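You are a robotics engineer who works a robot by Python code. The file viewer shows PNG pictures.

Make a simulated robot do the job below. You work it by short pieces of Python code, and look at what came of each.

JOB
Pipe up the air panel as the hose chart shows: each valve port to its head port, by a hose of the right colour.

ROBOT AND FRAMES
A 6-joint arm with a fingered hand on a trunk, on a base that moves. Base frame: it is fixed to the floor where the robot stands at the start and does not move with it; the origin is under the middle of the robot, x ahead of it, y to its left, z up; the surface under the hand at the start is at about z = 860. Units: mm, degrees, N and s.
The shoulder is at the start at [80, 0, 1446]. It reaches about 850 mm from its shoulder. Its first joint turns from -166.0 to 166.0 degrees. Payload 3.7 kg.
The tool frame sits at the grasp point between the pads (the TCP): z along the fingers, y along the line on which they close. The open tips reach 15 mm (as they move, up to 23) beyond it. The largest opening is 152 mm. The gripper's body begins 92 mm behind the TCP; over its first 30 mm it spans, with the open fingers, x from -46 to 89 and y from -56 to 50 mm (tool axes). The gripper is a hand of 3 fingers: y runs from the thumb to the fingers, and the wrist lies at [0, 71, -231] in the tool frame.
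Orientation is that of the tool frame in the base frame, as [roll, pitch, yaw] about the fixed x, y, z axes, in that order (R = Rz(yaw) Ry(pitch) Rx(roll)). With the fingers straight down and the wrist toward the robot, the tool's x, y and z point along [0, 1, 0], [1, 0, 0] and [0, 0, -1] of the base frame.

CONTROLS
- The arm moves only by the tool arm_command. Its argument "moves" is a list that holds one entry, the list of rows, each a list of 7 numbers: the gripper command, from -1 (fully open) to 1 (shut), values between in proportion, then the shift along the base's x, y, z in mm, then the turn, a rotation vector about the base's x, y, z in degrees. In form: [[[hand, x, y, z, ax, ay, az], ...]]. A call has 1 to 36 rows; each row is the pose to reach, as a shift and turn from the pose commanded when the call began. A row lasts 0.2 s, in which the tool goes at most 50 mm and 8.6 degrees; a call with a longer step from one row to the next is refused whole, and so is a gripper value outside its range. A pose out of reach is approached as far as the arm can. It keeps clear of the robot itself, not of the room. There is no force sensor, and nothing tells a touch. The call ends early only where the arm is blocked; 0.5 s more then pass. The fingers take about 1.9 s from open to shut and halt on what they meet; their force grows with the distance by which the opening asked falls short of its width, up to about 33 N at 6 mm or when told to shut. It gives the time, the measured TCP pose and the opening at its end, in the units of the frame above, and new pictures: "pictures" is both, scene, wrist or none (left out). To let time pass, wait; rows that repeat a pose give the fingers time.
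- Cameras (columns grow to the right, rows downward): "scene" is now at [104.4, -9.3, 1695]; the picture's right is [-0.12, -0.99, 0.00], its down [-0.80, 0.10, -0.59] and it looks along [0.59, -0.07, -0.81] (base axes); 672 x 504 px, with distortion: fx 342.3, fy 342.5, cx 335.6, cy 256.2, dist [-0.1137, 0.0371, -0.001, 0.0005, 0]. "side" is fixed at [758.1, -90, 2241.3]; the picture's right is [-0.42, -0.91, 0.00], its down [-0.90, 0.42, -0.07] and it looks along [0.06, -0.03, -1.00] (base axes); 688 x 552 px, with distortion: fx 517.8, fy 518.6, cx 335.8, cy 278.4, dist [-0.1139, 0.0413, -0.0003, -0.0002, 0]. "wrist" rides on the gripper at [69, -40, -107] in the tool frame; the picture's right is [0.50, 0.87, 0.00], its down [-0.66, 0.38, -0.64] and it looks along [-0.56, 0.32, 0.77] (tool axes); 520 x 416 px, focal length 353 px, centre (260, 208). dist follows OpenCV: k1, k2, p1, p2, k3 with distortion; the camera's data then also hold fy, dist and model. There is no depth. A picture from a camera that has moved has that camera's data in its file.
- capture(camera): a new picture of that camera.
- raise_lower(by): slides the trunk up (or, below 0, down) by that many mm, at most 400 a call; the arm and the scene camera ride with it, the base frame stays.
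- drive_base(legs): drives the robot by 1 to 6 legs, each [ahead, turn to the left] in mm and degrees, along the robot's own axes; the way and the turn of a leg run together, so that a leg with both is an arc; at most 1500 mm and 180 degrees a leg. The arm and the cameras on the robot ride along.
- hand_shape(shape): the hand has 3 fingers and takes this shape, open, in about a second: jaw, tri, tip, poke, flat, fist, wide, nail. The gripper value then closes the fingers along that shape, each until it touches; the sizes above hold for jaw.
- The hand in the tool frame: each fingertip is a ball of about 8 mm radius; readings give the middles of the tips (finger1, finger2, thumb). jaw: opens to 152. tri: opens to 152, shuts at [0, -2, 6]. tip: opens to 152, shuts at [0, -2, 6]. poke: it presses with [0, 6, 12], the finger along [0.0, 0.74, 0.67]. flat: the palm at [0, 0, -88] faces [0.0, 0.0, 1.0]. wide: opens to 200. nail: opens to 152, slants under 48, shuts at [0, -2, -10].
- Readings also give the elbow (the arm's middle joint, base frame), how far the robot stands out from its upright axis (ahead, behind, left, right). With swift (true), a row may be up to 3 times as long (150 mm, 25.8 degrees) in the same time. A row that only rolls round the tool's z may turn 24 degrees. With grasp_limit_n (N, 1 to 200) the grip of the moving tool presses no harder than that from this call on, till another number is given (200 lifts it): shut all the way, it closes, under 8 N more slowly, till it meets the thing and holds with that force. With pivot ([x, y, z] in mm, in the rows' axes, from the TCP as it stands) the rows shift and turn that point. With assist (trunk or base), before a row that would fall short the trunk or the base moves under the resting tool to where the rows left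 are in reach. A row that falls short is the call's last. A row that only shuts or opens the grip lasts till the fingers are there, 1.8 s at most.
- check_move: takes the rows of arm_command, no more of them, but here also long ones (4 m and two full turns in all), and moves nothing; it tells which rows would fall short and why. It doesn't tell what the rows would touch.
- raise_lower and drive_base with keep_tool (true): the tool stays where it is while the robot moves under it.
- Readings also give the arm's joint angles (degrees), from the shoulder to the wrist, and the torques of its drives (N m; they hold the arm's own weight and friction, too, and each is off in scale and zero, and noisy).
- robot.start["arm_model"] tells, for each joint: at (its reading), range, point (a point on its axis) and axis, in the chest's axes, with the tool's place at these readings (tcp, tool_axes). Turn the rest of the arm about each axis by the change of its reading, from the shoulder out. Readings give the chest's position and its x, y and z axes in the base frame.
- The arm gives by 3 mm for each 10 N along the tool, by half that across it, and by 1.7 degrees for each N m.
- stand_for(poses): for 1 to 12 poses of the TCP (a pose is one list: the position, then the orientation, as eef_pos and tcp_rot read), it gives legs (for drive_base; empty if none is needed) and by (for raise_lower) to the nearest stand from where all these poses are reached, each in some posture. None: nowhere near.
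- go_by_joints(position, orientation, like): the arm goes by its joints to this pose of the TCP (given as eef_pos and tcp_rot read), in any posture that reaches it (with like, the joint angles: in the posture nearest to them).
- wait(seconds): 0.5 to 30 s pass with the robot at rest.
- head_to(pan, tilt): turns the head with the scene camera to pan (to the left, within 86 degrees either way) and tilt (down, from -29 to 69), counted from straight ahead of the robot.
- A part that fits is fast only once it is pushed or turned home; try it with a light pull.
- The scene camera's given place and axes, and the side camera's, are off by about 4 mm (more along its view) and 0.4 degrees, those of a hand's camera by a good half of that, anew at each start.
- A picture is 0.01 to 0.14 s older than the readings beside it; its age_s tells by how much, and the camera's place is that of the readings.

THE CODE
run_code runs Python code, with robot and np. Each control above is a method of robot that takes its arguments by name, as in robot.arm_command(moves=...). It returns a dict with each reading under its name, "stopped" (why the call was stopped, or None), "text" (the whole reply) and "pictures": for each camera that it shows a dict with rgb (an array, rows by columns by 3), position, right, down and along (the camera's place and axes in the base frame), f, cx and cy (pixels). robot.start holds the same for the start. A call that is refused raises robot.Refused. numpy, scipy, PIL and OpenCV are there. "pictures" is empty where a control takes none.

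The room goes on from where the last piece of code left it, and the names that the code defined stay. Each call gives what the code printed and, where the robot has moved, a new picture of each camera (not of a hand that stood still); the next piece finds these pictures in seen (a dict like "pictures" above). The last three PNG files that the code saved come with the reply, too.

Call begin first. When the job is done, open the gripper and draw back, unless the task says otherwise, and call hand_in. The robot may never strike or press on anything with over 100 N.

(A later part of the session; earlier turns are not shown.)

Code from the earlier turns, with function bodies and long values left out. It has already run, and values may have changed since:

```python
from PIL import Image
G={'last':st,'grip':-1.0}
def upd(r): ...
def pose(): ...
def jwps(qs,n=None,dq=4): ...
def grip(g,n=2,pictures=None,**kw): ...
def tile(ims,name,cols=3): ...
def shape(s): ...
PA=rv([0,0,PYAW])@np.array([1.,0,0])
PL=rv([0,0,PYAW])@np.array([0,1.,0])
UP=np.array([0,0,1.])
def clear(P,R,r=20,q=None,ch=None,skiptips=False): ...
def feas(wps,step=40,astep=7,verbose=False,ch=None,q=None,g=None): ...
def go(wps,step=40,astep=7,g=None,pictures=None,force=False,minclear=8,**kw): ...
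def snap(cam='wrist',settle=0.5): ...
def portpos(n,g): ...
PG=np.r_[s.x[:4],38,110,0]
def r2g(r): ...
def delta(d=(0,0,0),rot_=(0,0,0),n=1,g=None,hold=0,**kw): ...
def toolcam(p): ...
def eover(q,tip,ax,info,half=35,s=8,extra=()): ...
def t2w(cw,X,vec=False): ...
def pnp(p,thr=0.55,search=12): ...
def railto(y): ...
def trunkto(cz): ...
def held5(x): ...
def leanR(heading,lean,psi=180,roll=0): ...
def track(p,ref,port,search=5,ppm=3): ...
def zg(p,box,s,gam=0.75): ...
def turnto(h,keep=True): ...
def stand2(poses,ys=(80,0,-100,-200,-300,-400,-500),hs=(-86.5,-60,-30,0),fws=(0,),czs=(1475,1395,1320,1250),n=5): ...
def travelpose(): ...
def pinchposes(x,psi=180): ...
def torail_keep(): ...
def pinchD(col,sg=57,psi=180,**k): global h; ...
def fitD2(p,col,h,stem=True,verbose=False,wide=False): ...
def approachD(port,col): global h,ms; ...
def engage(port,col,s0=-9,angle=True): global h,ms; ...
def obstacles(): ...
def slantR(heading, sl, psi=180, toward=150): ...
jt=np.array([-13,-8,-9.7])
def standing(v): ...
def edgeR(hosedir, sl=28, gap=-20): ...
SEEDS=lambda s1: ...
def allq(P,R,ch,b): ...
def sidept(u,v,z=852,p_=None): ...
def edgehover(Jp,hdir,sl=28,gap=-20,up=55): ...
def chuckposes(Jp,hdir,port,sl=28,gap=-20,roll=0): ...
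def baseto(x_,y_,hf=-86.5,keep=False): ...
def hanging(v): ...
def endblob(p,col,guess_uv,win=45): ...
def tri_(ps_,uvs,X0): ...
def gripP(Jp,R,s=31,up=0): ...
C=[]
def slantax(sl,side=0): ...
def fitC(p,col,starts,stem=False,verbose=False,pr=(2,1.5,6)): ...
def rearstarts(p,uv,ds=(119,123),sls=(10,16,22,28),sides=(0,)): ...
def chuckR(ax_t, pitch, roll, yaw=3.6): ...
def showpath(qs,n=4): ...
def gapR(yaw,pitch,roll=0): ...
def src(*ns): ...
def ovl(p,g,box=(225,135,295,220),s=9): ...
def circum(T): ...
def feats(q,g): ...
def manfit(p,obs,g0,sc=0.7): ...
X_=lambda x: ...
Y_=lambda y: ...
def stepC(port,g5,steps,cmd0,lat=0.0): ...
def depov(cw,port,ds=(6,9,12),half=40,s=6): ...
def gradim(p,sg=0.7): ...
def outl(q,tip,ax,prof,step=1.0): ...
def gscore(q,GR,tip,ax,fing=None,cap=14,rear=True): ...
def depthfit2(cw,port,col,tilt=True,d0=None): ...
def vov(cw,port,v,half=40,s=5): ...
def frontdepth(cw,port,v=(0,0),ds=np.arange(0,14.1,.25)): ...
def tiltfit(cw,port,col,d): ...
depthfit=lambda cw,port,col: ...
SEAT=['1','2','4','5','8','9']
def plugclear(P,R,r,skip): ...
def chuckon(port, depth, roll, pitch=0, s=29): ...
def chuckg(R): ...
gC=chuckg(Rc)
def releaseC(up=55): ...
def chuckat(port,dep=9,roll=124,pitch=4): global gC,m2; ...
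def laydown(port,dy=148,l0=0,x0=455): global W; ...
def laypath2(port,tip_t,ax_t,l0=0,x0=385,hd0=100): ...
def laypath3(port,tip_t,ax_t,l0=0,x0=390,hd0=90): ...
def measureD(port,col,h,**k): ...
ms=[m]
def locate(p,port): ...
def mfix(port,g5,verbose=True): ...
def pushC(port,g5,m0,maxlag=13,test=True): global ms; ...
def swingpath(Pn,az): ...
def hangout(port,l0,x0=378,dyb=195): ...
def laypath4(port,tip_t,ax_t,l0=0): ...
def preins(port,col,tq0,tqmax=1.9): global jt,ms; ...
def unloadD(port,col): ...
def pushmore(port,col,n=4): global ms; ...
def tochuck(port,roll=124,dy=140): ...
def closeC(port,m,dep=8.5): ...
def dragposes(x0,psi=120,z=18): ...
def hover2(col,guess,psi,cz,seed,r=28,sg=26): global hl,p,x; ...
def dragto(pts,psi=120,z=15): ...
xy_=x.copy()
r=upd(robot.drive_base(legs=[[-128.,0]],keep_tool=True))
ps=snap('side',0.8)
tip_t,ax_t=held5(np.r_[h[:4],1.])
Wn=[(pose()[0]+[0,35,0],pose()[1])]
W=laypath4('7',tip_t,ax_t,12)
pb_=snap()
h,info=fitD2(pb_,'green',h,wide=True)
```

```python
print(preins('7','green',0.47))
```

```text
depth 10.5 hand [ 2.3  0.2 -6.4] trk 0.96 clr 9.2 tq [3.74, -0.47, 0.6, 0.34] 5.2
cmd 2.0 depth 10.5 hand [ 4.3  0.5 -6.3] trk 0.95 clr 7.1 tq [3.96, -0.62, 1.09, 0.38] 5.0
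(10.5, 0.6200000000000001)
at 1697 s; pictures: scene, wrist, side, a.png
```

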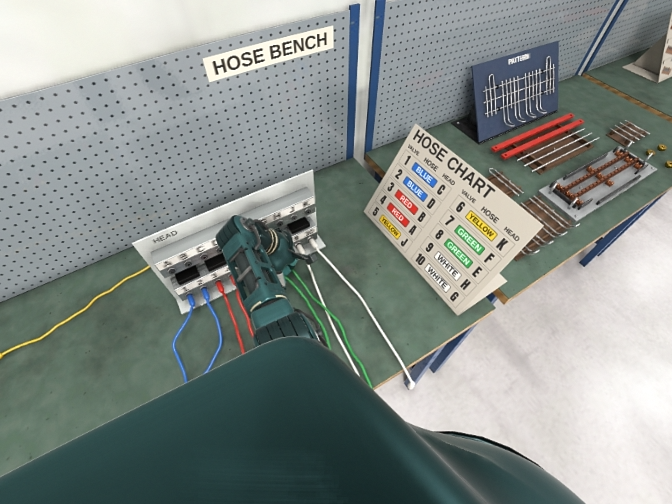

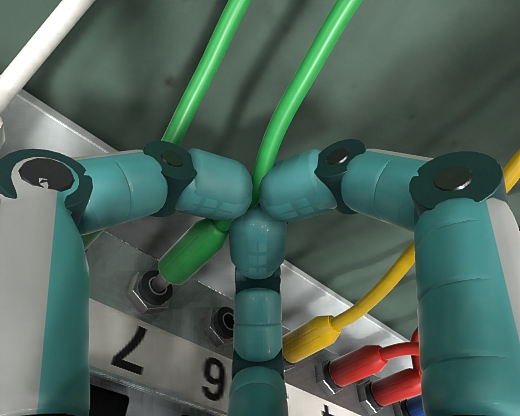

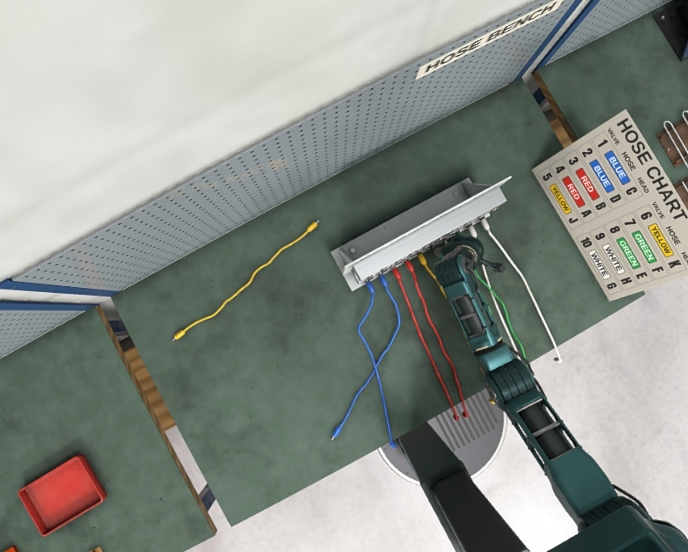

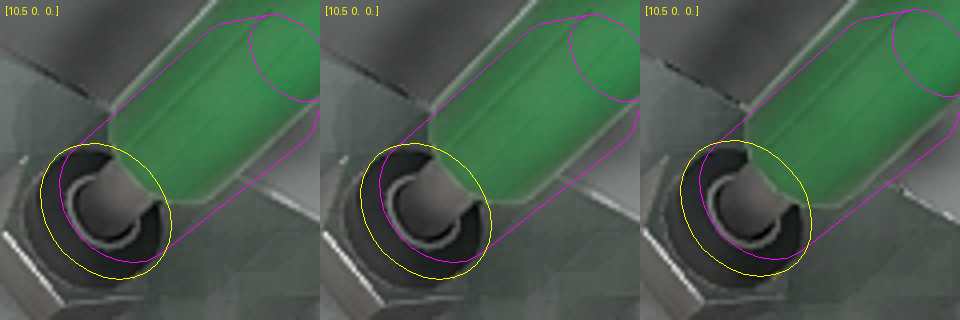

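```python
def mport(port,col,tag=''):
    p=snap();cw,d,sc,_=track(p,G['ref'],port)
    j=t2w(cw,jt)-portpos(port,PG);e=np.array([j@PA+42,j@PL,j[2]]);dep=frontdepth(cw,port,ds=np.arange(-1,min(14.1,max(e[0],0)+3.5),.25))[0]
    print(tag,'depth',dep,'hand',e.round(1),'trk',round(sc,2),'clr',clear(*pose(),10)[0],'tq',G['last']['joint torques'][3:],G['last']['grip_width'])
    return dict(p=p,dep=dep,e=e,cw=cw,tq=G['last']['joint torques'][5])
def preins(port,col,tq0,tqmax=1.9):
    global ms,jt
    G['tqb']=tq0;jt=h[:3].copy();grip(1,2,grasp_limit_n=22);ms=[mport(port,col)];cmd=0
    while cmd<20:
        e=ms[-1]['e'];lat=-(PL*np.clip(e[1]*.6,-1.5,1.5)+UP*np.clip(e[2]*.6,-2,2))
        st=2.0 if abs(e[2])<3 else 1.0;dl=0
        if clear(pose()[0]+PA*st,pose()[1],10)[0]<6: dl=1.5
        delta(PA*st+lat,-PL*dl,n=2,pivot=list(map(float,pose()[1]@jt)));cmd+=st
        ms.append(mport(port,col,tag='cmd %.1f'%cmd));d_=ms[-1]['dep'];tq=ms[-1]['tq']-tq0
        if d_>11.4 or (d_>=8 and ms[-2]['dep']>=7.5) or tq>tqmax or abs(ms[-1]['e'][1:]).max()>8: break
    sel=ms[:1]+ms[-5:];tile([vov(k['cw'],port,[k['dep'],0,0],s=4) for k in sel],'a.png',3);return ms[-1]['dep'],tq
print(preins('7','green',0.47))
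```

```text
depth 2.25 hand [ 4.2  0.5 -6.3] trk 0.95 clr 7.1 tq [4.02, -0.53, 1.03, 0.39] 5.0
cmd 1.0 depth 2.0 hand [ 3.6 -0.4 -4.3] trk 0.93 clr 6.4 tq [4.38, -0.48, 1.24, 0.45] 5.0
cmd 2.0 depth 4.0 hand [ 2.8 -0.7 -0.4] trk 0.91 clr 8.3 tq [3.99, -0.48, 1.31, 0.57] 5.0
cmd 4.0 depth 4.75 hand [ 5.5 -0.  -1.3] trk 0.94 clr 6.8 tq [4.37, -0.47, 1.55, 0.58] 4.9
cmd 6.0 depth 8.25 hand [ 7.4 -0.8  0.6] trk 0.93 clr 6.9 tq [4.02, -0.39, 1.69, 0.66] 4.4
cmd 8.0 depth 8.0 hand [10.2  0.7 -1.3] trk 0.94 clr 9.7 tq [4.28, -0.33, 1.99, 0.74] 4.4
(8.0, 1.52)
at 1704 s; pictures: scene, wrist, side, a.png
```

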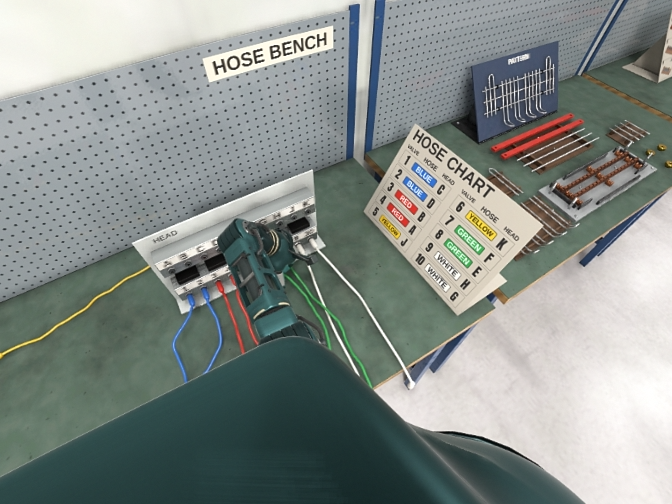

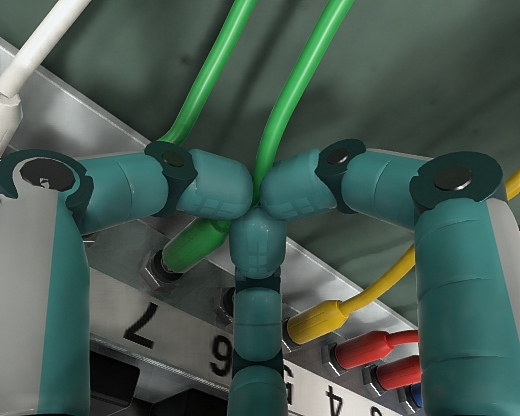

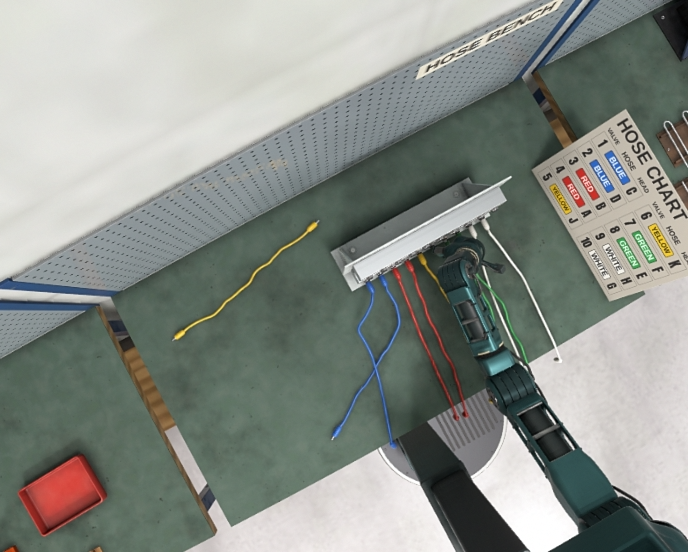

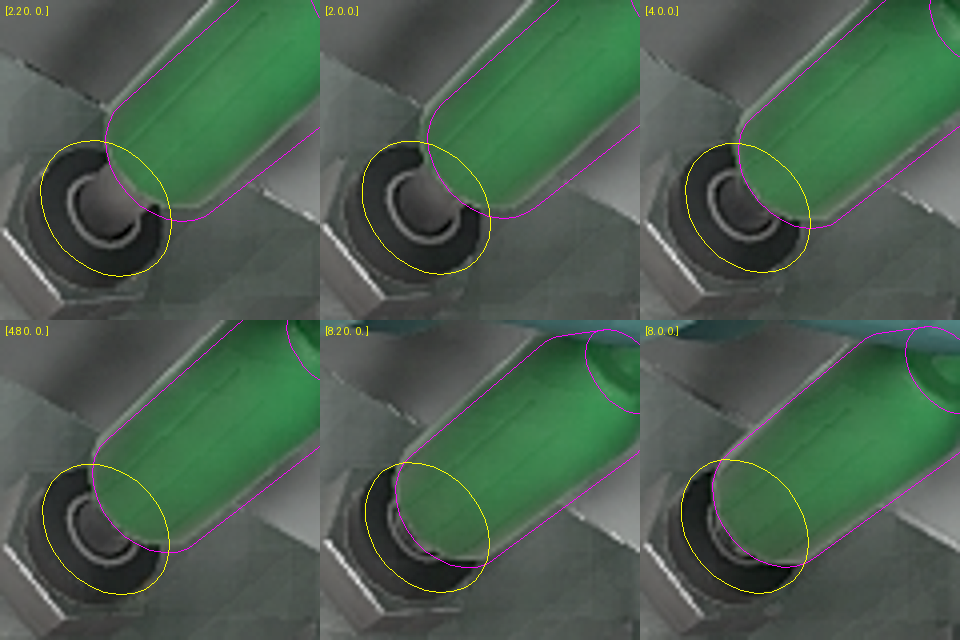

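```python
delta(PA*2,n=2);mport('7','green');unloadD('7','green');SEAT.append('7')
def chuckat(port,dep=9,roll=124,pitch=4,back=13):
    global gC
    Pc,Rc=chuckon(port,dep,roll,pitch);gC=chuckg(Rc)
    go([(Pc-PA*30+UP*50-G['off'],Rc)],g=r2g(22));m=mfix(port,gC)
    go([(Pc-PA*back+UP*22-G['off'],Rc)],step=12);m=mfix(port,gC)
    delta(PA*(dep-back-m['e'][0])-PL*m['e'][1]-UP*m['e'][2],n=4);m=mfix(port,gC);print('front',frontdepth(m['cw'],port))
    return m
m=tochuck('7')
tile([vov(m['cw'],n,[frontdepth(m['cw'],n)[0],0,0]) for n in ('7','8')],'a.png',2)
```

```text
depth 8.5 hand [10.8  0.5 -1.4] trk 0.95 clr 9.3 tq [5.12, -0.38, 2.24, 0.87] 4.3
unload depth 8.5 hand [ 8.5  0.5 -0.7] trk 0.94 clr 10.3 tq [4.1, -0.4, 1.09, 0.31] 4.4
unload depth 7.75 hand [ 6.8  1.  -0.3] trk 0.94 clr 11.5 tq [3.01, -0.47, 0.63, 0.27] 4.3
['6', 'G', 'H'] [-0.9 -0.   0.1 -0.   0.1 -0.3] 0.06007611476249428
d,l,u [-20.4  -0.8  47.9] ang [-0.2  0. ] ['6', 'G', 'H'] off [-0.6 -0.3 -0.1  0.  -0.  -0. ] tq [-1.21, 6.96, 0.77, 3.37]
d,l,u [-5.   0.6 23.7] ang [-0.1  0.1] ['6', 'G', 'H', 'J'] off [-0.   0.  -0.6  0.1  0.1 -0.1] tq [-0.84, 7.55, 1.25, 4.06]
d,l,u [-5.2 -0.1 -1.1] ang [-0.1  0.1] ['lab0.65'] off [-0.4  0.2 -2.6  0.   0.   0. ] tq [-0.45, 8.29, 0.74, 3.26]
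front (7.25, 27.6)
at 1728 s; pictures: scene, wrist, side, a.png
```

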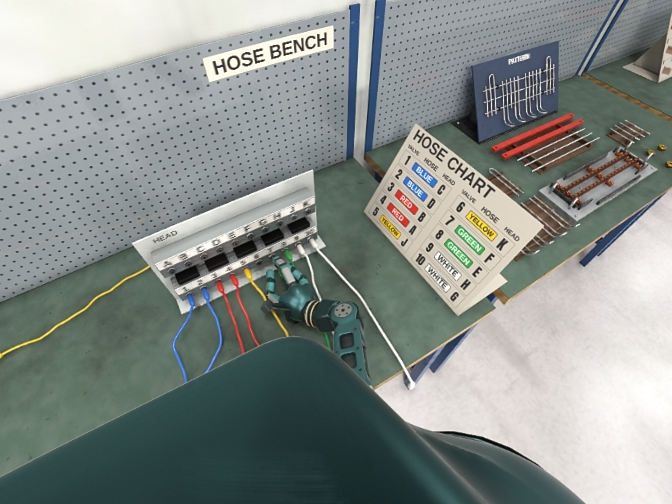

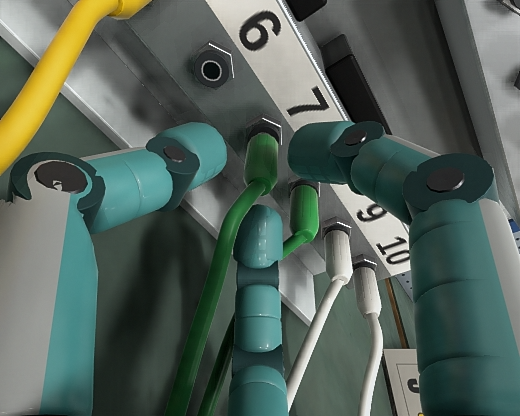

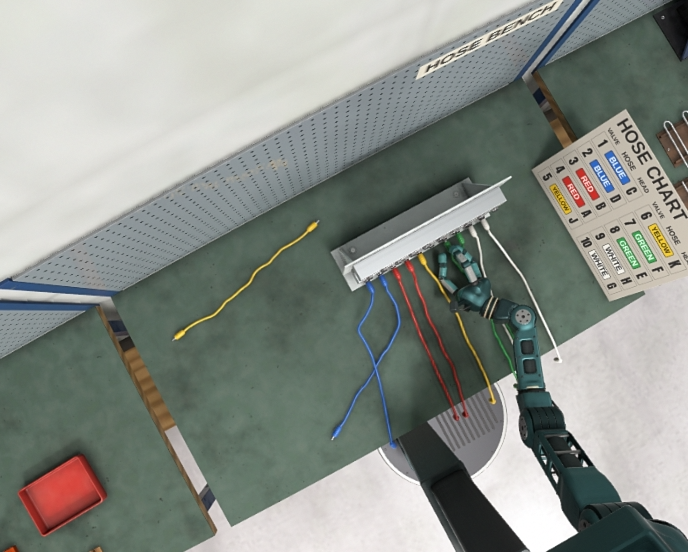

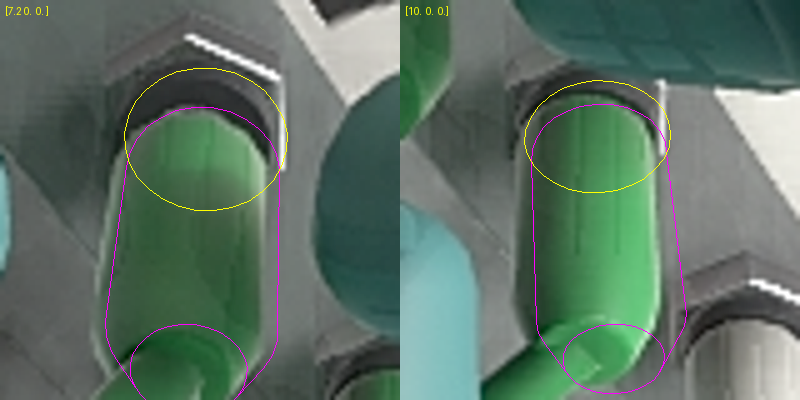

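```python
def locate(p,port):
    cw,names,d,rms=pnp(p)
    if len(names)>=1: G['ref']=cw;G['fmask']=None
    elif G.get('ref') is not None:
        cw,d,sc,_=track(p,G['ref'],port);names=['lab%.2f'%sc]
    return cw,names,d,rms
m=mfix('7',gC);print(frontdepth(m['cw'],'7'),frontdepth(m['cw'],'8'))
m2=closeC('7',m,8.5)
if np.abs(m2['e'][1:]).max()<1.3: print(pushC('7',gC,m2))
```

```text
d,l,u [-5.4 -0.1  0.3] ang [-0.1  0.1] ['6'] off [-0.7  0.1 -1.2 -0.   0.   0. ] tq [-0.62, 8.28, 1.02, 2.86]
(7.5, 53.8) (12.0, 44.7)
d,l,u [ 9.7 -0.2 -0.4] ang [0.  0.1] ['6'] off [-0.6 -0.8 -0.6 -0.   0.  -0. ] tq [-1.05, 9.09, 0.45, 2.65]
(8.0, 45.2)
d,l,u [ 7.3 -0.8  0.3] ang [-0.2  0.2] ['6'] off [-0.2  0.   0.3  0.  -0.  -0. ] tq [-1.48, 8.33, 1.48, 2.16]
(8.5, 22.5) [[10.0, 5.7, 5.6], [-10.8, 5.2, 7.6], [-0.3, -10.9, 5.1]]
cmd 9.8 d,l,u [ 7.6 -0.6  0.2] ang [-0.2  0.2] 1 tq [-2.6, 9.4, 1.1, 2.8, 0.88, -0.19, 0.03] tips [5.6 7.6 5.1]
cmd 12.3 d,l,u [ 7.8 -0.6 -0.1] ang [-0.2  0.2] 1 tq [-2.96, 11.05, 0.84, 3.05, 0.9, 0.09, 0.03] tips [5.6 5.2 5.1]
cmd 14.8 d,l,u [ 9.7 -0.6 -0.9] ang [-0.2  0.2] 1 tq [-3.07, 12.4, 1.07, 3.16, 0.88, 0.11, -0.06] tips [5.6 5.2 5.1]
cmd 17.3 d,l,u [ 9.8 -0.5 -0.5] ang [-0.2  0.2] 1 tq [-4.03, 12.91, 0.83, 3.55, 0.97, 0.3, 0.06] tips [5.6 5.2 5.1]
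cmd 19.8 d,l,u [13.8 -0.7 -0.3] ang [-0.2  0.1] 1 tq [-3.66, 13.2, 1.22, 3.6, 0.83, 0.08, 0.04] tips [5.6 5.2 5.1]
cmd 21.3 d,l,u [14.3 -0.8 -0.4] ang [-0.2  0.1] 1 tq [-3.71, 12.76, 1.36, 3.35, 0.84, 0.22, 0.1] tips [5.6 5.2 5.1]
cmd 13.8 d,l,u [13.7 -0.9 -0.2] ang [-0.2  0.1] 1 tq [-2.86, 8.7, 0.83, 2.72, 0.75, -0.33, -0.02] tips [5.6 5.2 5.1]
cmd 8.3 d,l,u [12.6 -0.9  0.3] ang [-0.2  0.1] 1 tq [-1.01, 5.57, 1.08, 2.24, 0.59, -0.93, 0.0] tips [5.6 7.  5.1]
cmd 12.8 d,l,u [13.  -0.8  0.2] ang [-0.2  0.1] 1 tq [-1.82, 8.57, 1.7, 2.2, 0.54, -0.56, 0.08] tips [5.6 7.  5.1]
front [8.5, 8.5, 8.5, 9.0, 9.0, 12.5, 12.75, 12.5, 12.25, 12.5]
True
at 1744 s; pictures: scene, wrist, side, b.png, a.png
```

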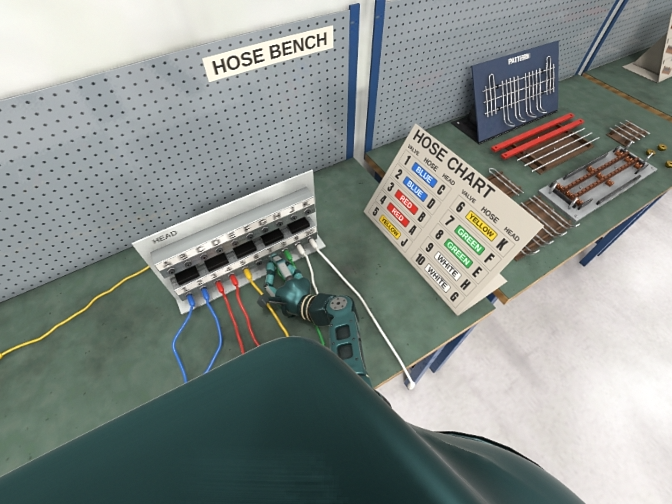

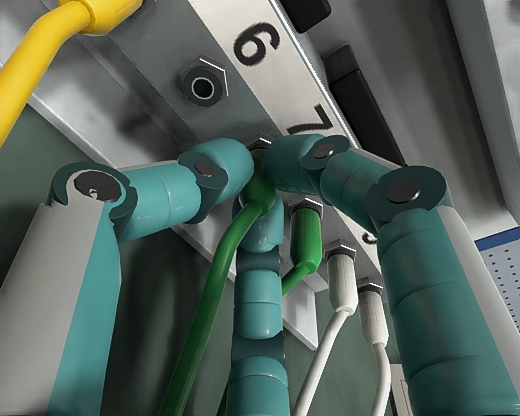

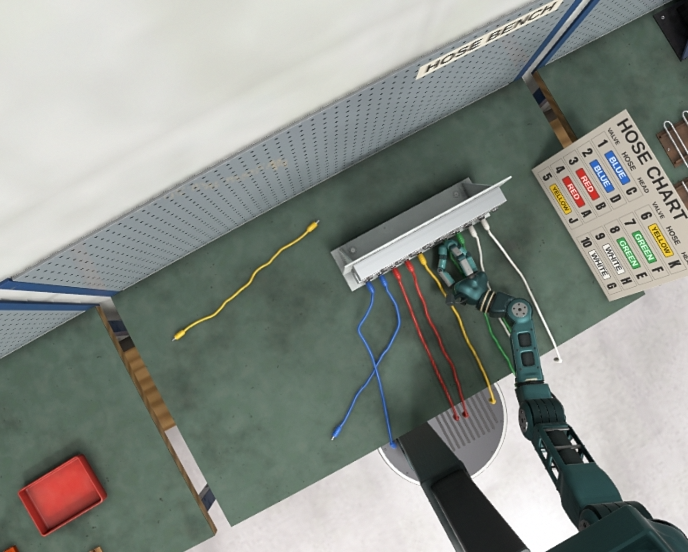

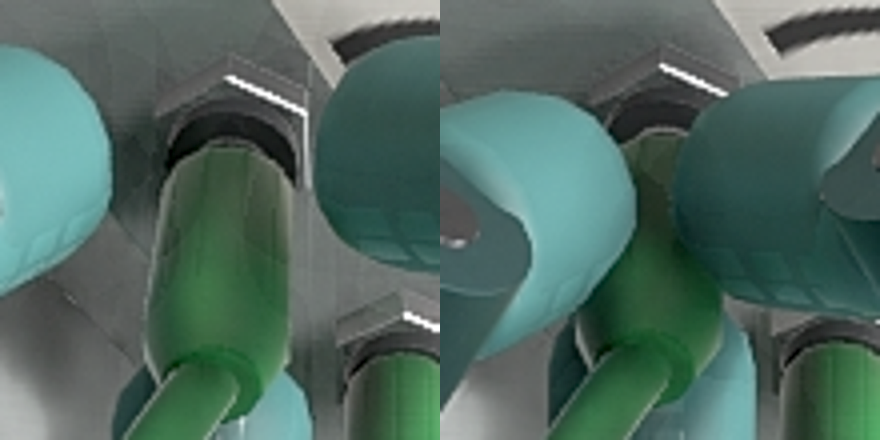

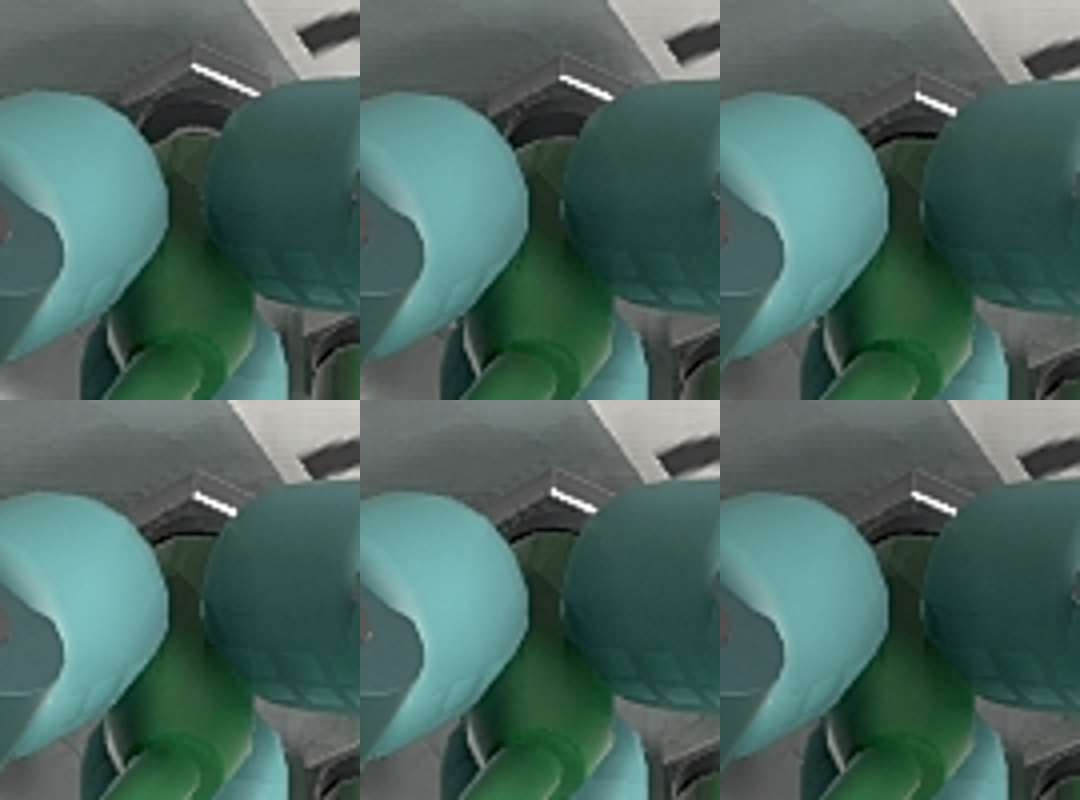

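```python
releaseC();delta(-PA*60+UP*50,n=3)
S_=stand2(pinchposes(xy_),ys=(70,0,-60),hs=(0,-30),fws=(0,50,90),czs=(1395,1320),n=6)
for s in S_: print(s)
```

```text
(17.3, 70, -30, 90, 1320, [-63.0, 54.0, 0.0, 42.0, -17.0, -60.0, -154.0])
(17.6, -60, 0, 90, 1320, [-38.0, 55.0, 0.0, 41.0, -20.0, -61.0, -147.0])
(15.9, 0, 0, 90, 1320, [-33.0, 46.0, 0.0, 60.0, -16.0, -68.0, -156.0])
(13.5, 0, 0, 50, 1320, [-31.0, 55.0, 0.0, 39.0, -16.0, -58.0, -155.0])
(10.6, 70, 0, 90, 1395, [-26.0, 38.0, 0.0, 59.0, -12.0, -59.0, -161.0])
(7.1, 70, 0, 50, 1320, [-24.0, 47.0, 0.0, 57.0, -10.0, -65.0, -165.0])
at 1750 s; pictures: scene, wrist, side
```

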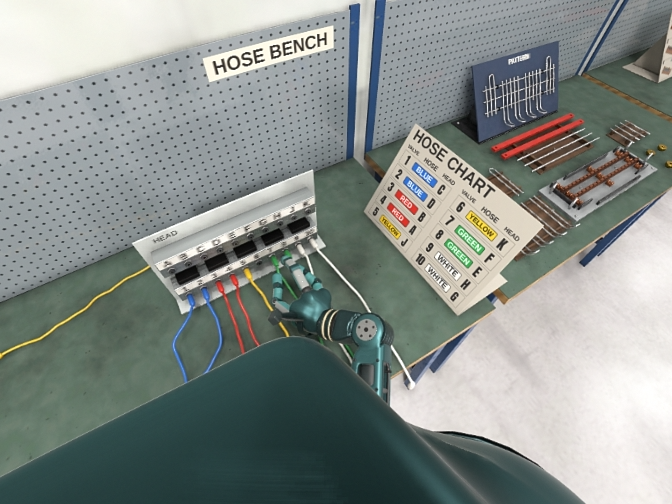

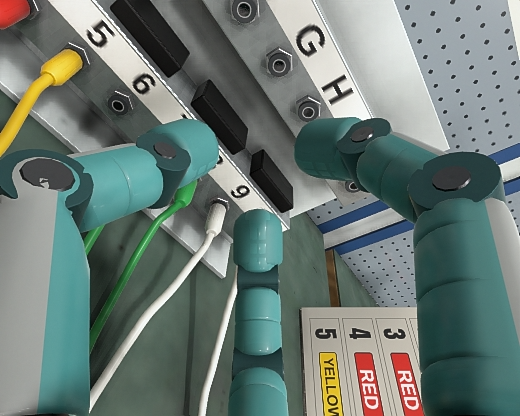

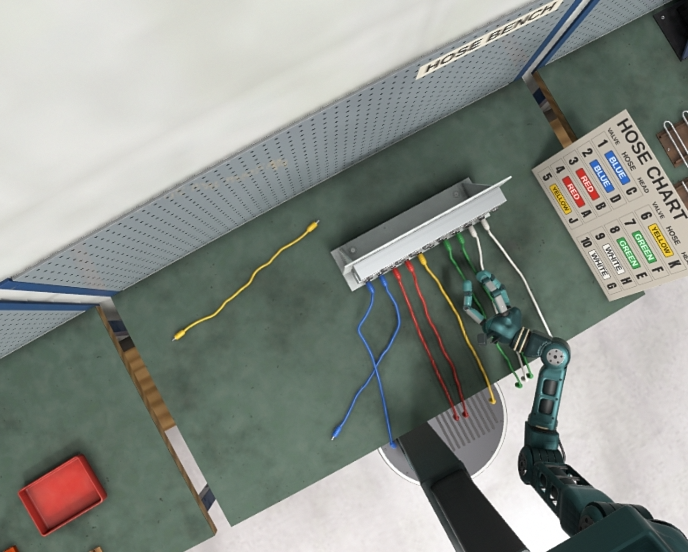

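```python
travelpose();railto(10)
q=np.array(G['last']['joint angles']);turnto(-45,False)
go(jwps([np.array([-25,15,0,105,-25,-75,-120.])],dq=6),step=45,astep=8);turnto(0,False);shape('nail')
r=upd(robot.drive_base(legs=[[90.,0]]));G['fw']=90;print(r['stopped'],G['last']['robot x, y, heading'])
hover2('yellow',xy_,180,1325,[-33,46,0,60,-16,-68,-156.],r=34,sg=40)
pinchD('yellow')
h,info=fitD2(C[-1],'yellow',[-14,-8,-9.7,189,-1],wide=True);print(h.round(1),round(info['rms'],2),info['n'],held5(h))
Image.fromarray(eover(toolcam(C[-1]),*held5(h),info,half=45,s=6)).save('/tmp/b.png')
```

```text
None [285.4, 11.5, 0.1]
(2.8, 'table', 'f1') (38.3, 'table', 'f1tip')
plug [873.6 335.4 103.3] 0.101 0.94
[-32.2, 43.1, 0.0, 63.6, -15.1, -69.3, -157.2]
[886.97 280.   865.5 ] [886.72 279.93 865.5 ] 101.54754832955105
down [884.5 279.5 857.8] 24.3 [ 16.8   9.6  -9.7 -17.6  10.1  -9.5   0.  -19.9  -9.9]
shut [884.4 279.5 859.5] 8.5 [ 11.8   7.   -9.9  -7.    4.6  -9.5   0.3 -14.6  -9.9]
lift [883.7 280.4 866.3] 7.9 [  9.4   4.8 -11.2  -7.    4.6  -9.5   0.2 -14.8 -10.3]
lift [883.8 279.9 891.3] 7.5 [  9.4   4.8 -11.2  -7.    4.6  -9.5   0.2 -14.8 -10.3]
firm [883.8 279.9 891.3] 5.5 [  8.4   5.1 -11.4  -6.8   4.1  -9.1   0.1 -13.2  -9.8]
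[-16.2  -7.6  -9.7 183.9   8.1] 0.6 57
[-13.5  -9.7  -9.7 188.1  -3.3] 0.44 143 (array([-55.01, -15.66, -12.14]), array([-0.99, -0.14, -0.06]))
at 1787 s; pictures: scene, wrist, side, b.png, a.png, b.png
```

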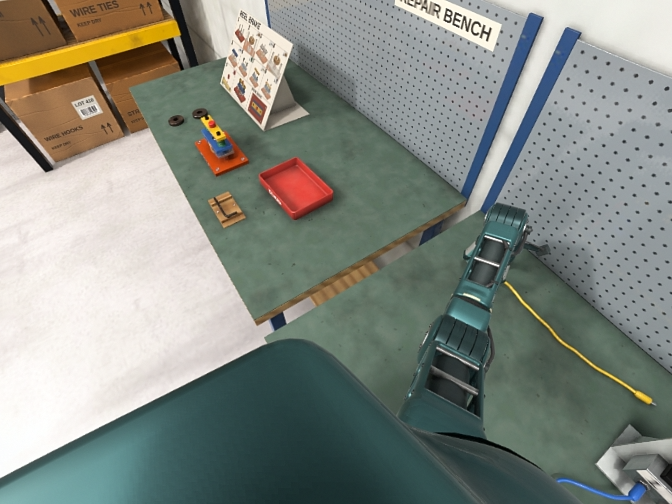

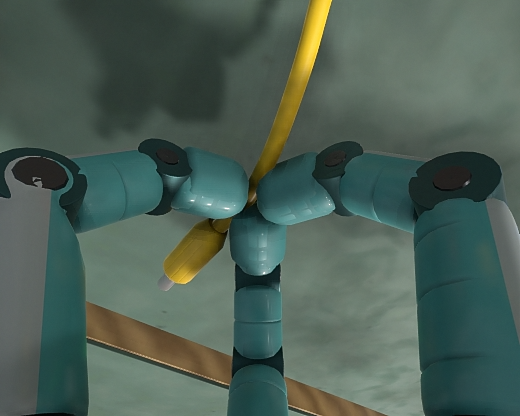

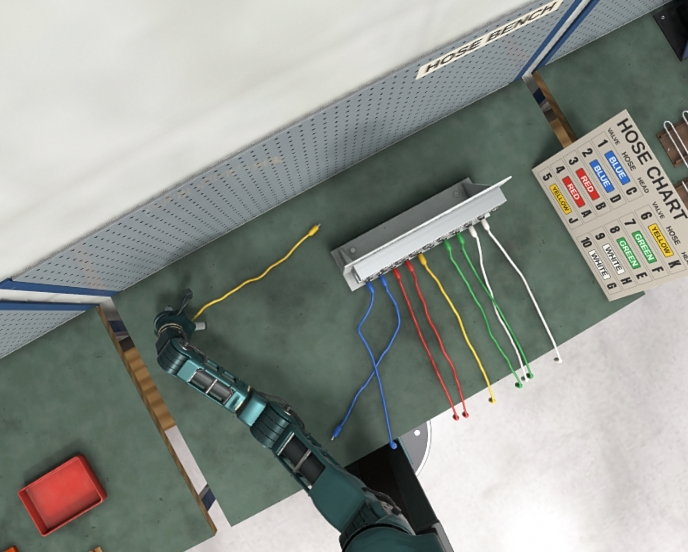

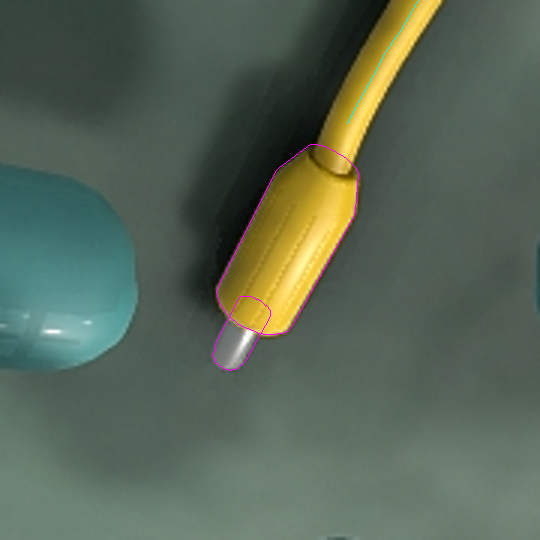

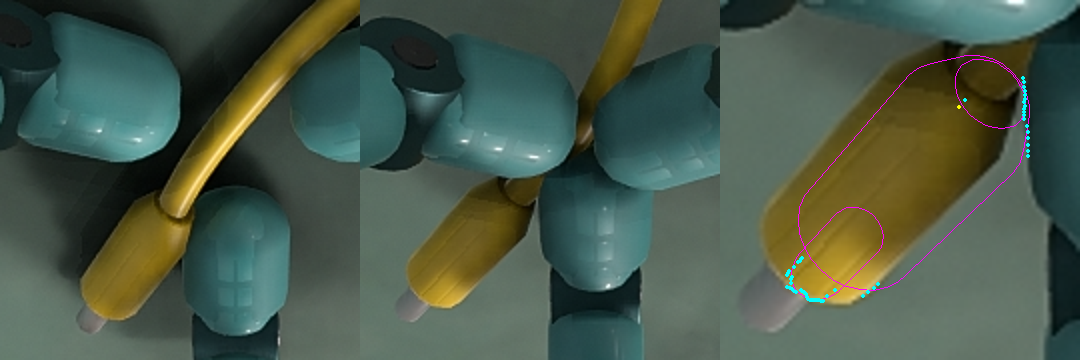

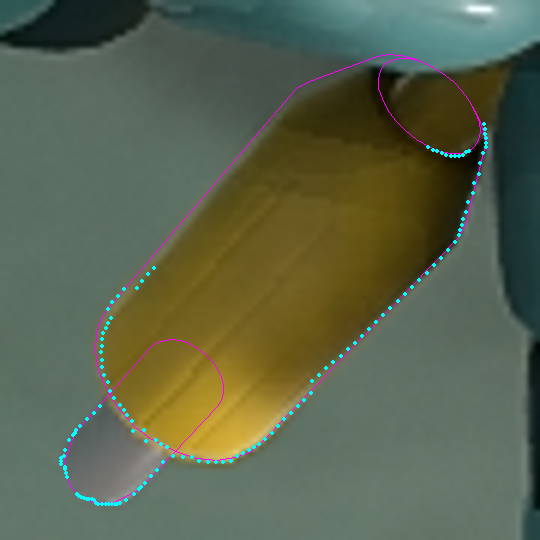

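```python
trunkto(1475)
go([([840,290,1090],leanR(95,22))],step=25,astep=6)
r=upd(robot.drive_base(legs=[[-90.,0]],keep_tool=True));G['fw']=0;print(r['stopped'],G['last']['robot x, y, heading'],pose()[0])
W=[([800,250,1180],leanR(92,40)),([730,170,1270],leanR(90,62)),([640,50,1365],leanR(85,88))]
print(feas(W,25,6));go(W,step=25,astep=6)
torail_keep()
hangout('6',5)
```

```text
None [194.8, 13.5, 0.3] [ 841.   289.3 1092.3]
{'margin': 15.2, 'err': 0.0, 'maxjump': 7.8, 'q': array([  33.91,   21.89,    0.  ,  125.13,   79.84,  -85.33, -123.64]), 'clear': (161.2, 'peg', 'th')}
{'margin': 10.3, 'err': 0.0, 'maxjump': 3.9, 'q': array([   0.28,   15.47,    0.  ,  129.67,  112.09, -104.68, -121.99]), 'clear': (243.5, 'table', 'elbow')}
[ 365.  -407.1 1350.2] [203.1, -211.1, -88.2]
at 1821 s; pictures: scene, wrist, side, a.png
```

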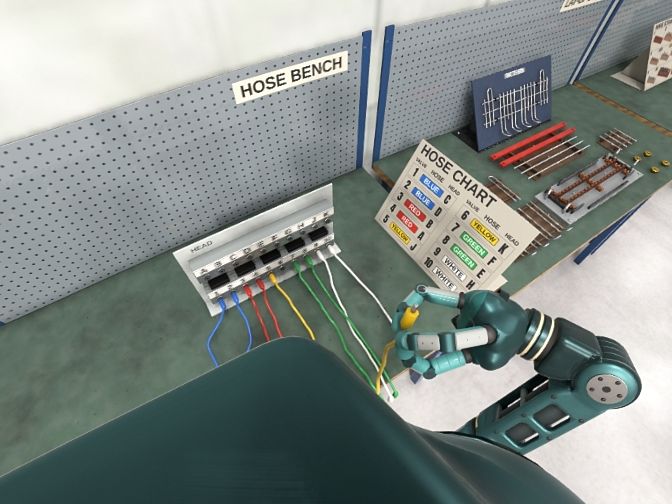

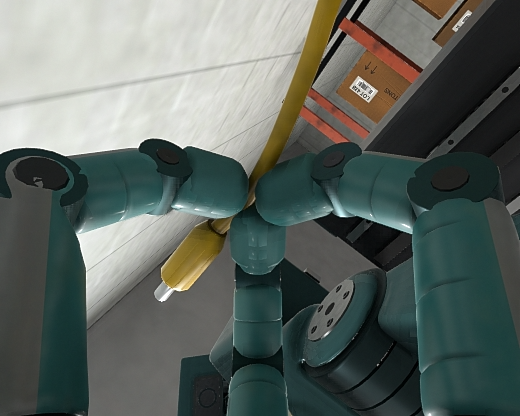

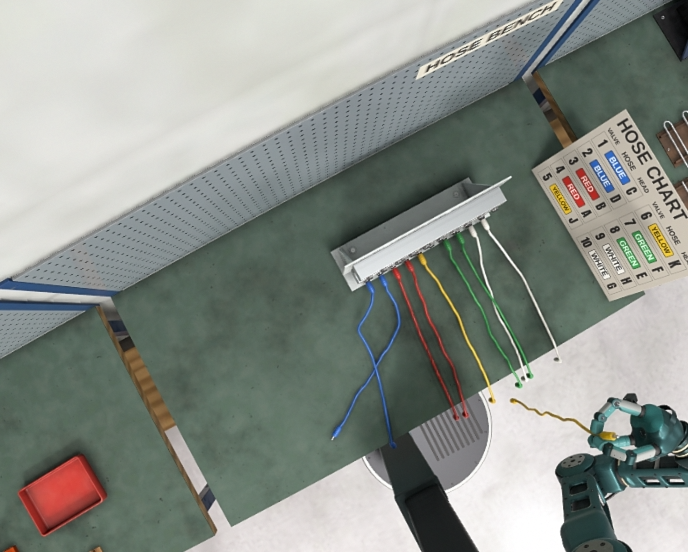

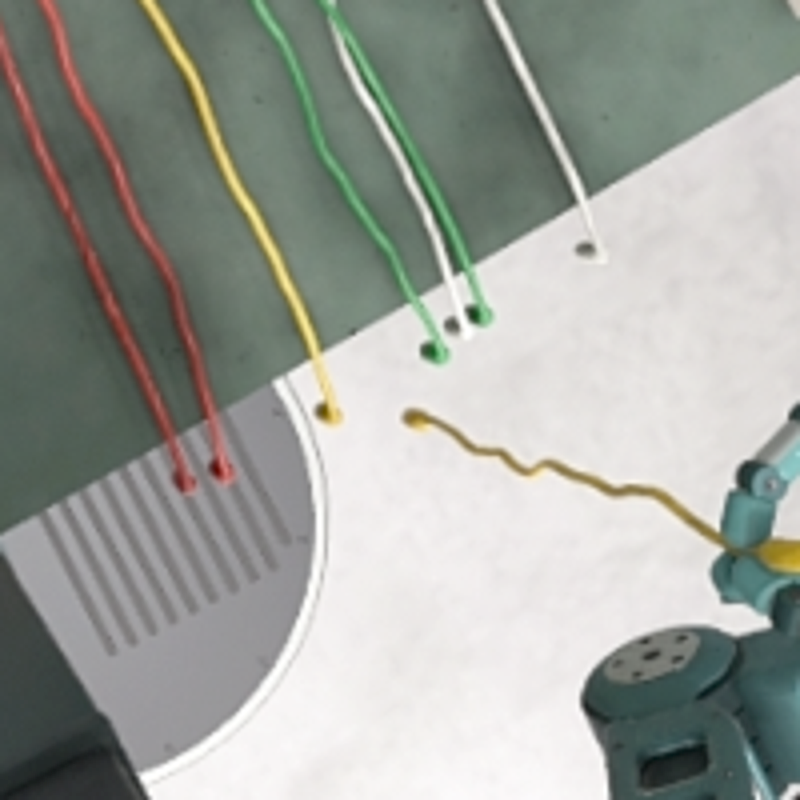

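```python
trunkto(1395);tip_t,ax_t=held5(np.r_[h[:4],1.])
W=laypath4('6',tip_t,ax_t,-5);print(feas(W,20,5));go(W,step=18,astep=4.5)
pb_=snap();h,info=fitD2(pb_,'yellow',h,wide=True);print(h.round(1),round(info['rms'],2),info['n'])
Image.fromarray(eover(toolcam(pb_),*held5(h),info,half=45,s=6)).save('/tmp/b.png')
approachD('6','yellow');print(clear(*pose(),10))
```

```text
{'margin': 9.0, 'err': 0.0, 'maxjump': 9.7, 'q': array([ -85.2 ,   31.56,    0.  ,   71.95,  -38.36,  -90.47, -109.12]), 'clear': (60.6, 'headfit', 'palm')}
[-13.2  -9.7  -9.7 188.8  -3.1] 0.33 148
 dlu [-52.    2.7  10.6] s -45.5 perp [-18.   13.6 -15.9] ang [-0.9  4.1] h  sh [0. 0.] ['6'] [-0.7  3.2  0.3] tq6 0.59
 dlu [-21.8   0.2   0.6] s -16.9 perp [-9.2  4.3 -9.3] ang [0. 4.] h  sh [0. 0.] ['6'] [-0.6  2.6  0.5] tq6 0.47
 dlu [-9.7 -3.7  8.1] s -13.2 perp [ 0.3 -0.   0.4] ang [0.1 3.6] h [-13.7  -9.6  -9.7 188.6  -2.8] sh [0. 0.] 0.93 [-0.6  1.9  0.2] tq6 0.48
 dlu [-6.2 -2.1  5.7] s -8.6 perp [0.4 0.3 0.6] ang [0.4 3.5] h [-13.9  -9.6  -9.7 188.4  -2.6] sh [0. 0.] 0.93 [-0.6  2.9  0.6] tq6 0.45
 dlu [-5.2 -2.3  4.7] s -7.3 perp [ 0.4 -0.2  0.4] ang [0.5 3.4] h  sh [0.1 0.2] 0.9 [-0.6  2.1  0.8] tq6 0.51
 dlu [-0.5 -0.1  1.7] s -1.4 perp [0.6 0.3 0.9] ang [0.3 3.5] h  sh [0.1 0.5] 0.92 [-0.7  3.5  0.2] tq6 0.47
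 dlu [-0.2 -0.2  0.6] s -0.6 perp [ 0.2 -0.   0.2] ang [0.4 3.4] h  sh [-0.8  1.1] 0.93 [-0.6  2.5 -0.4] tq6 0.43
(11.6, 'headfit', 'palm')
at 1843 s; pictures: scene, wrist, side, b.png, a.png
```

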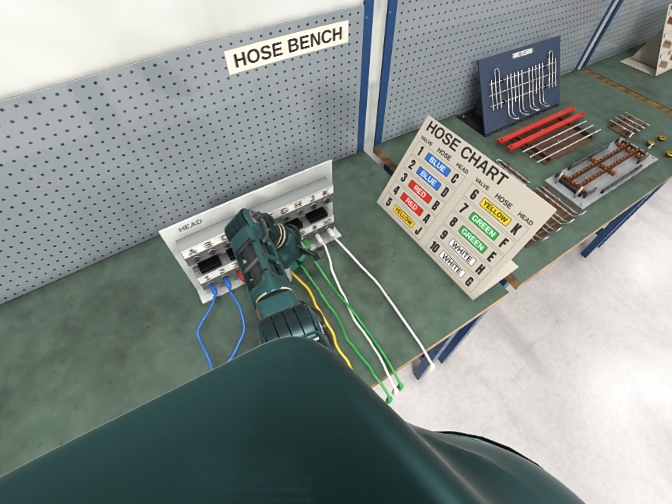

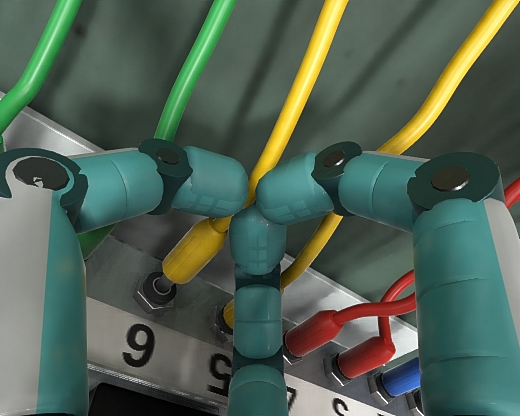

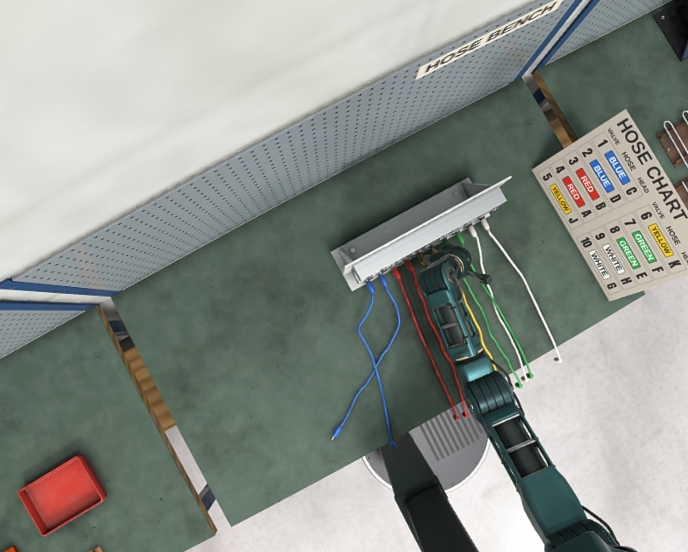

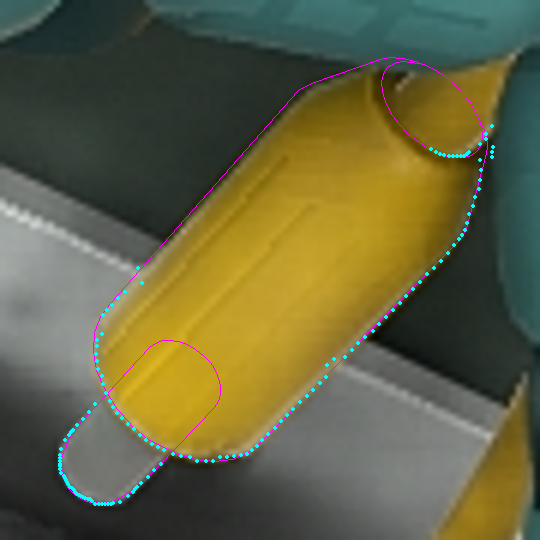

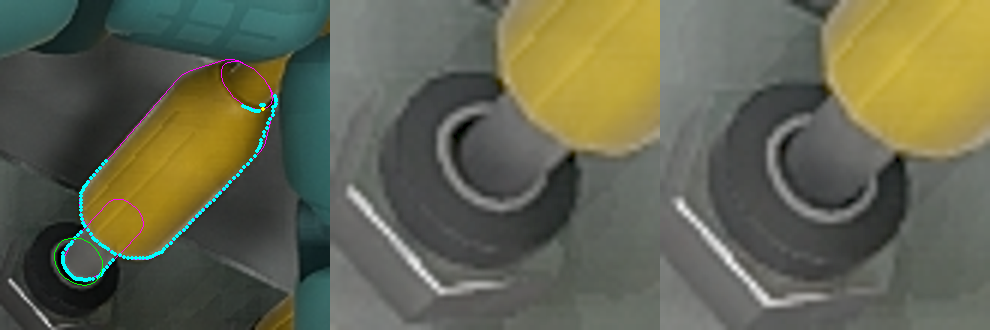

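```python
print(preins('6','yellow',0.47))
```

```text
depth 0.0 hand [-0.3 -0.5 -2. ] trk 0.92 clr 11.6 tq [3.7, -0.59, 0.48, 0.18] 3.9
cmd 2.0 depth 1.5 hand [ 0.9  0.1 -0.7] trk 0.92 clr 10.0 tq [3.22, -0.52, 0.86, 0.38] 3.9
cmd 4.0 depth 2.25 hand [ 1.3 -0.4 -0. ] trk 0.9 clr 9.1 tq [4.0, -0.37, 1.12, 0.45] 3.9
cmd 6.0 depth 3.5 hand [ 3.2 -0.5 -0.6] trk 0.9 clr 6.0 tq [3.98, -0.45, 1.39, 0.48] 3.9
cmd 8.0 depth 5.25 hand [ 4.8 -0.5 -0.3] trk 0.9 clr 7.6 tq [4.24, -0.41, 1.68, 0.61] 3.6
cmd 10.0 depth 6.0 hand [ 6.6  0.8 -0.3] trk 0.91 clr 9.8 tq [5.34, -0.23, 2.07, 0.76] 3.2
cmd 12.0 depth 7.0 hand [ 7.7 -0.2 -0.2] trk 0.9 clr 6.6 tq [5.12, -0.34, 2.01, 0.69] 3.3
cmd 14.0 depth 9.75 hand [ 8.9 -0.3 -0.3] trk 0.89 clr 6.3 tq [5.25, -0.15, 2.39, 0.85] 3.3
(9.75, 1.9200000000000002)
at 1854 s; pictures: scene, wrist, side, a.png
```

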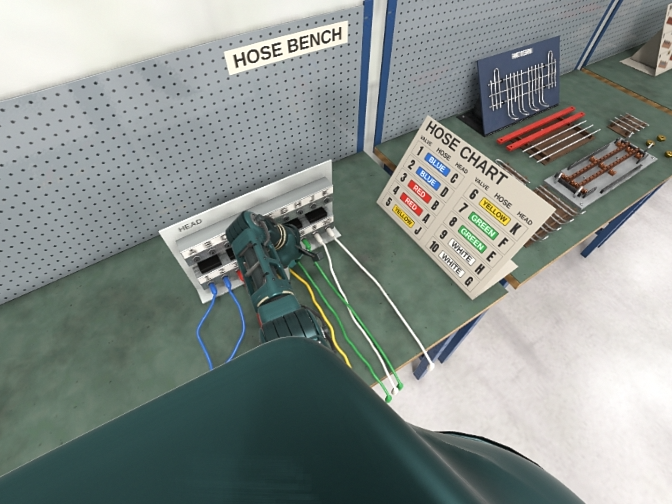

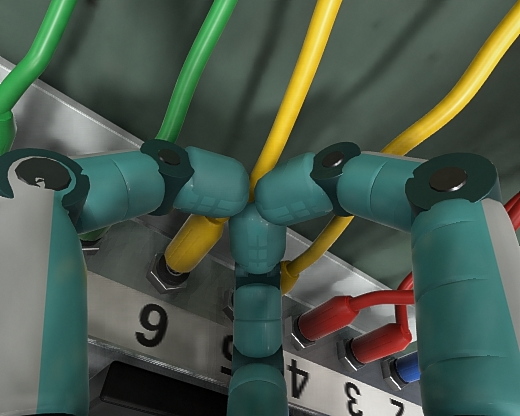

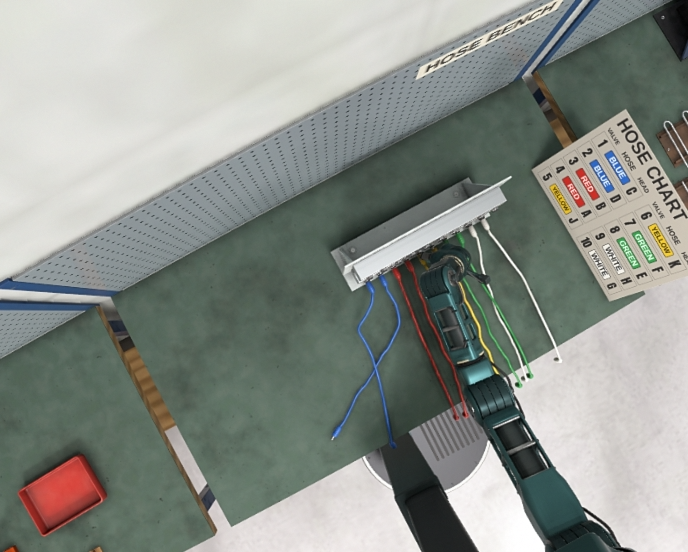

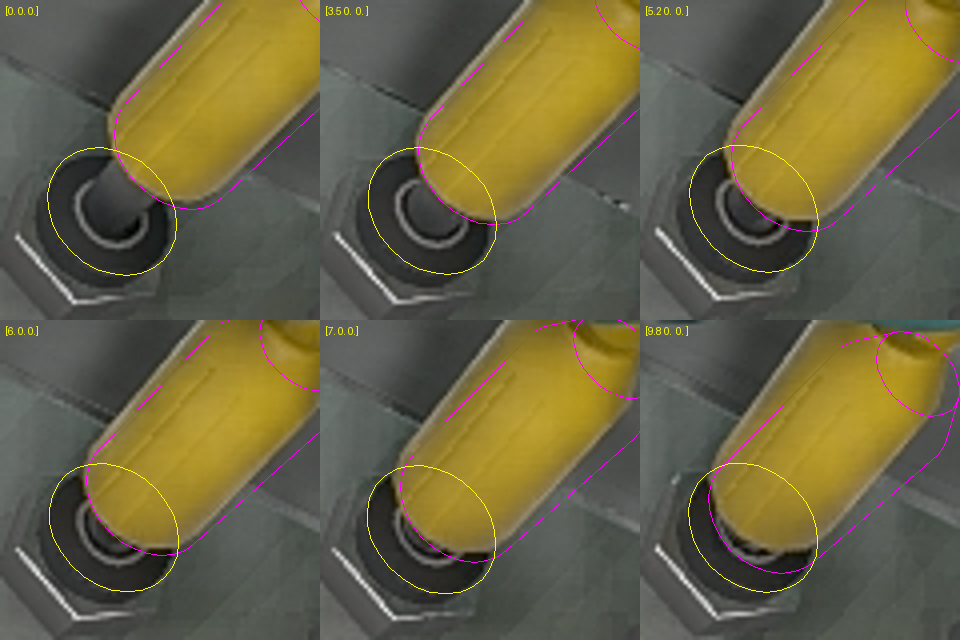

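```python
delta(UP*2.5+PL*1.5,n=2);m_=mport('6','yellow');Image.fromarray(vov(m_['cw'],'6',[m_['dep'],0,0])).save('/tmp/b.png')
unloadD('6','yellow');SEAT.append('6')
m=tochuck('6')
tile([vov(m['cw'],n,[frontdepth(m['cw'],n)[0],0,0]) for n in ('5','6','7')],'a.png',3)
```

```text
depth 8.5 hand [10.2  1.5  1.4] trk 0.91 clr 5.8 tq [5.44, -0.19, 2.35, 0.84] 3.1
unload depth 8.5 hand [7.2 2.2 2.8] trk 0.92 clr 9.2 tq [4.18, -0.3, 1.12, 0.38] 2.9
unload depth 8.25 hand [6.5 2.8 2.7] trk 0.92 clr 10.7 tq [3.47, -0.47, 0.55, 0.22] 2.9
['F', 'G'] [-1.4 -0.3 -0.8  0.   0.  -0. ] 0.0008777823655923208
d,l,u [-18.7   1.4  50.3] ang [ 0.  -0.1] ['F', 'G'] off [-1.5 -0.5 -1.7  0.   0.  -0. ] tq [-0.45, 8.85, 1.27, 3.57]
d,l,u [-4.6  0.5 22. ] ang [-0.1 -0.1] ['F', 'G', 'H'] off [-1.5 -0.7 -1.9 -0.   0.  -0.1] tq [-1.05, 8.99, 1.32, 2.34]
d,l,u [-3.5 -0.2  2.8] ang [-0.1  0.5] ['lab0.82'] off [-1.6  0.2 -1.5  0.   0.   0. ] tq [-0.85, 6.95, 1.04, 1.28]
front (7.5, 58.8)
at 1879 s; pictures: scene, wrist, side, b.png, a.png
```

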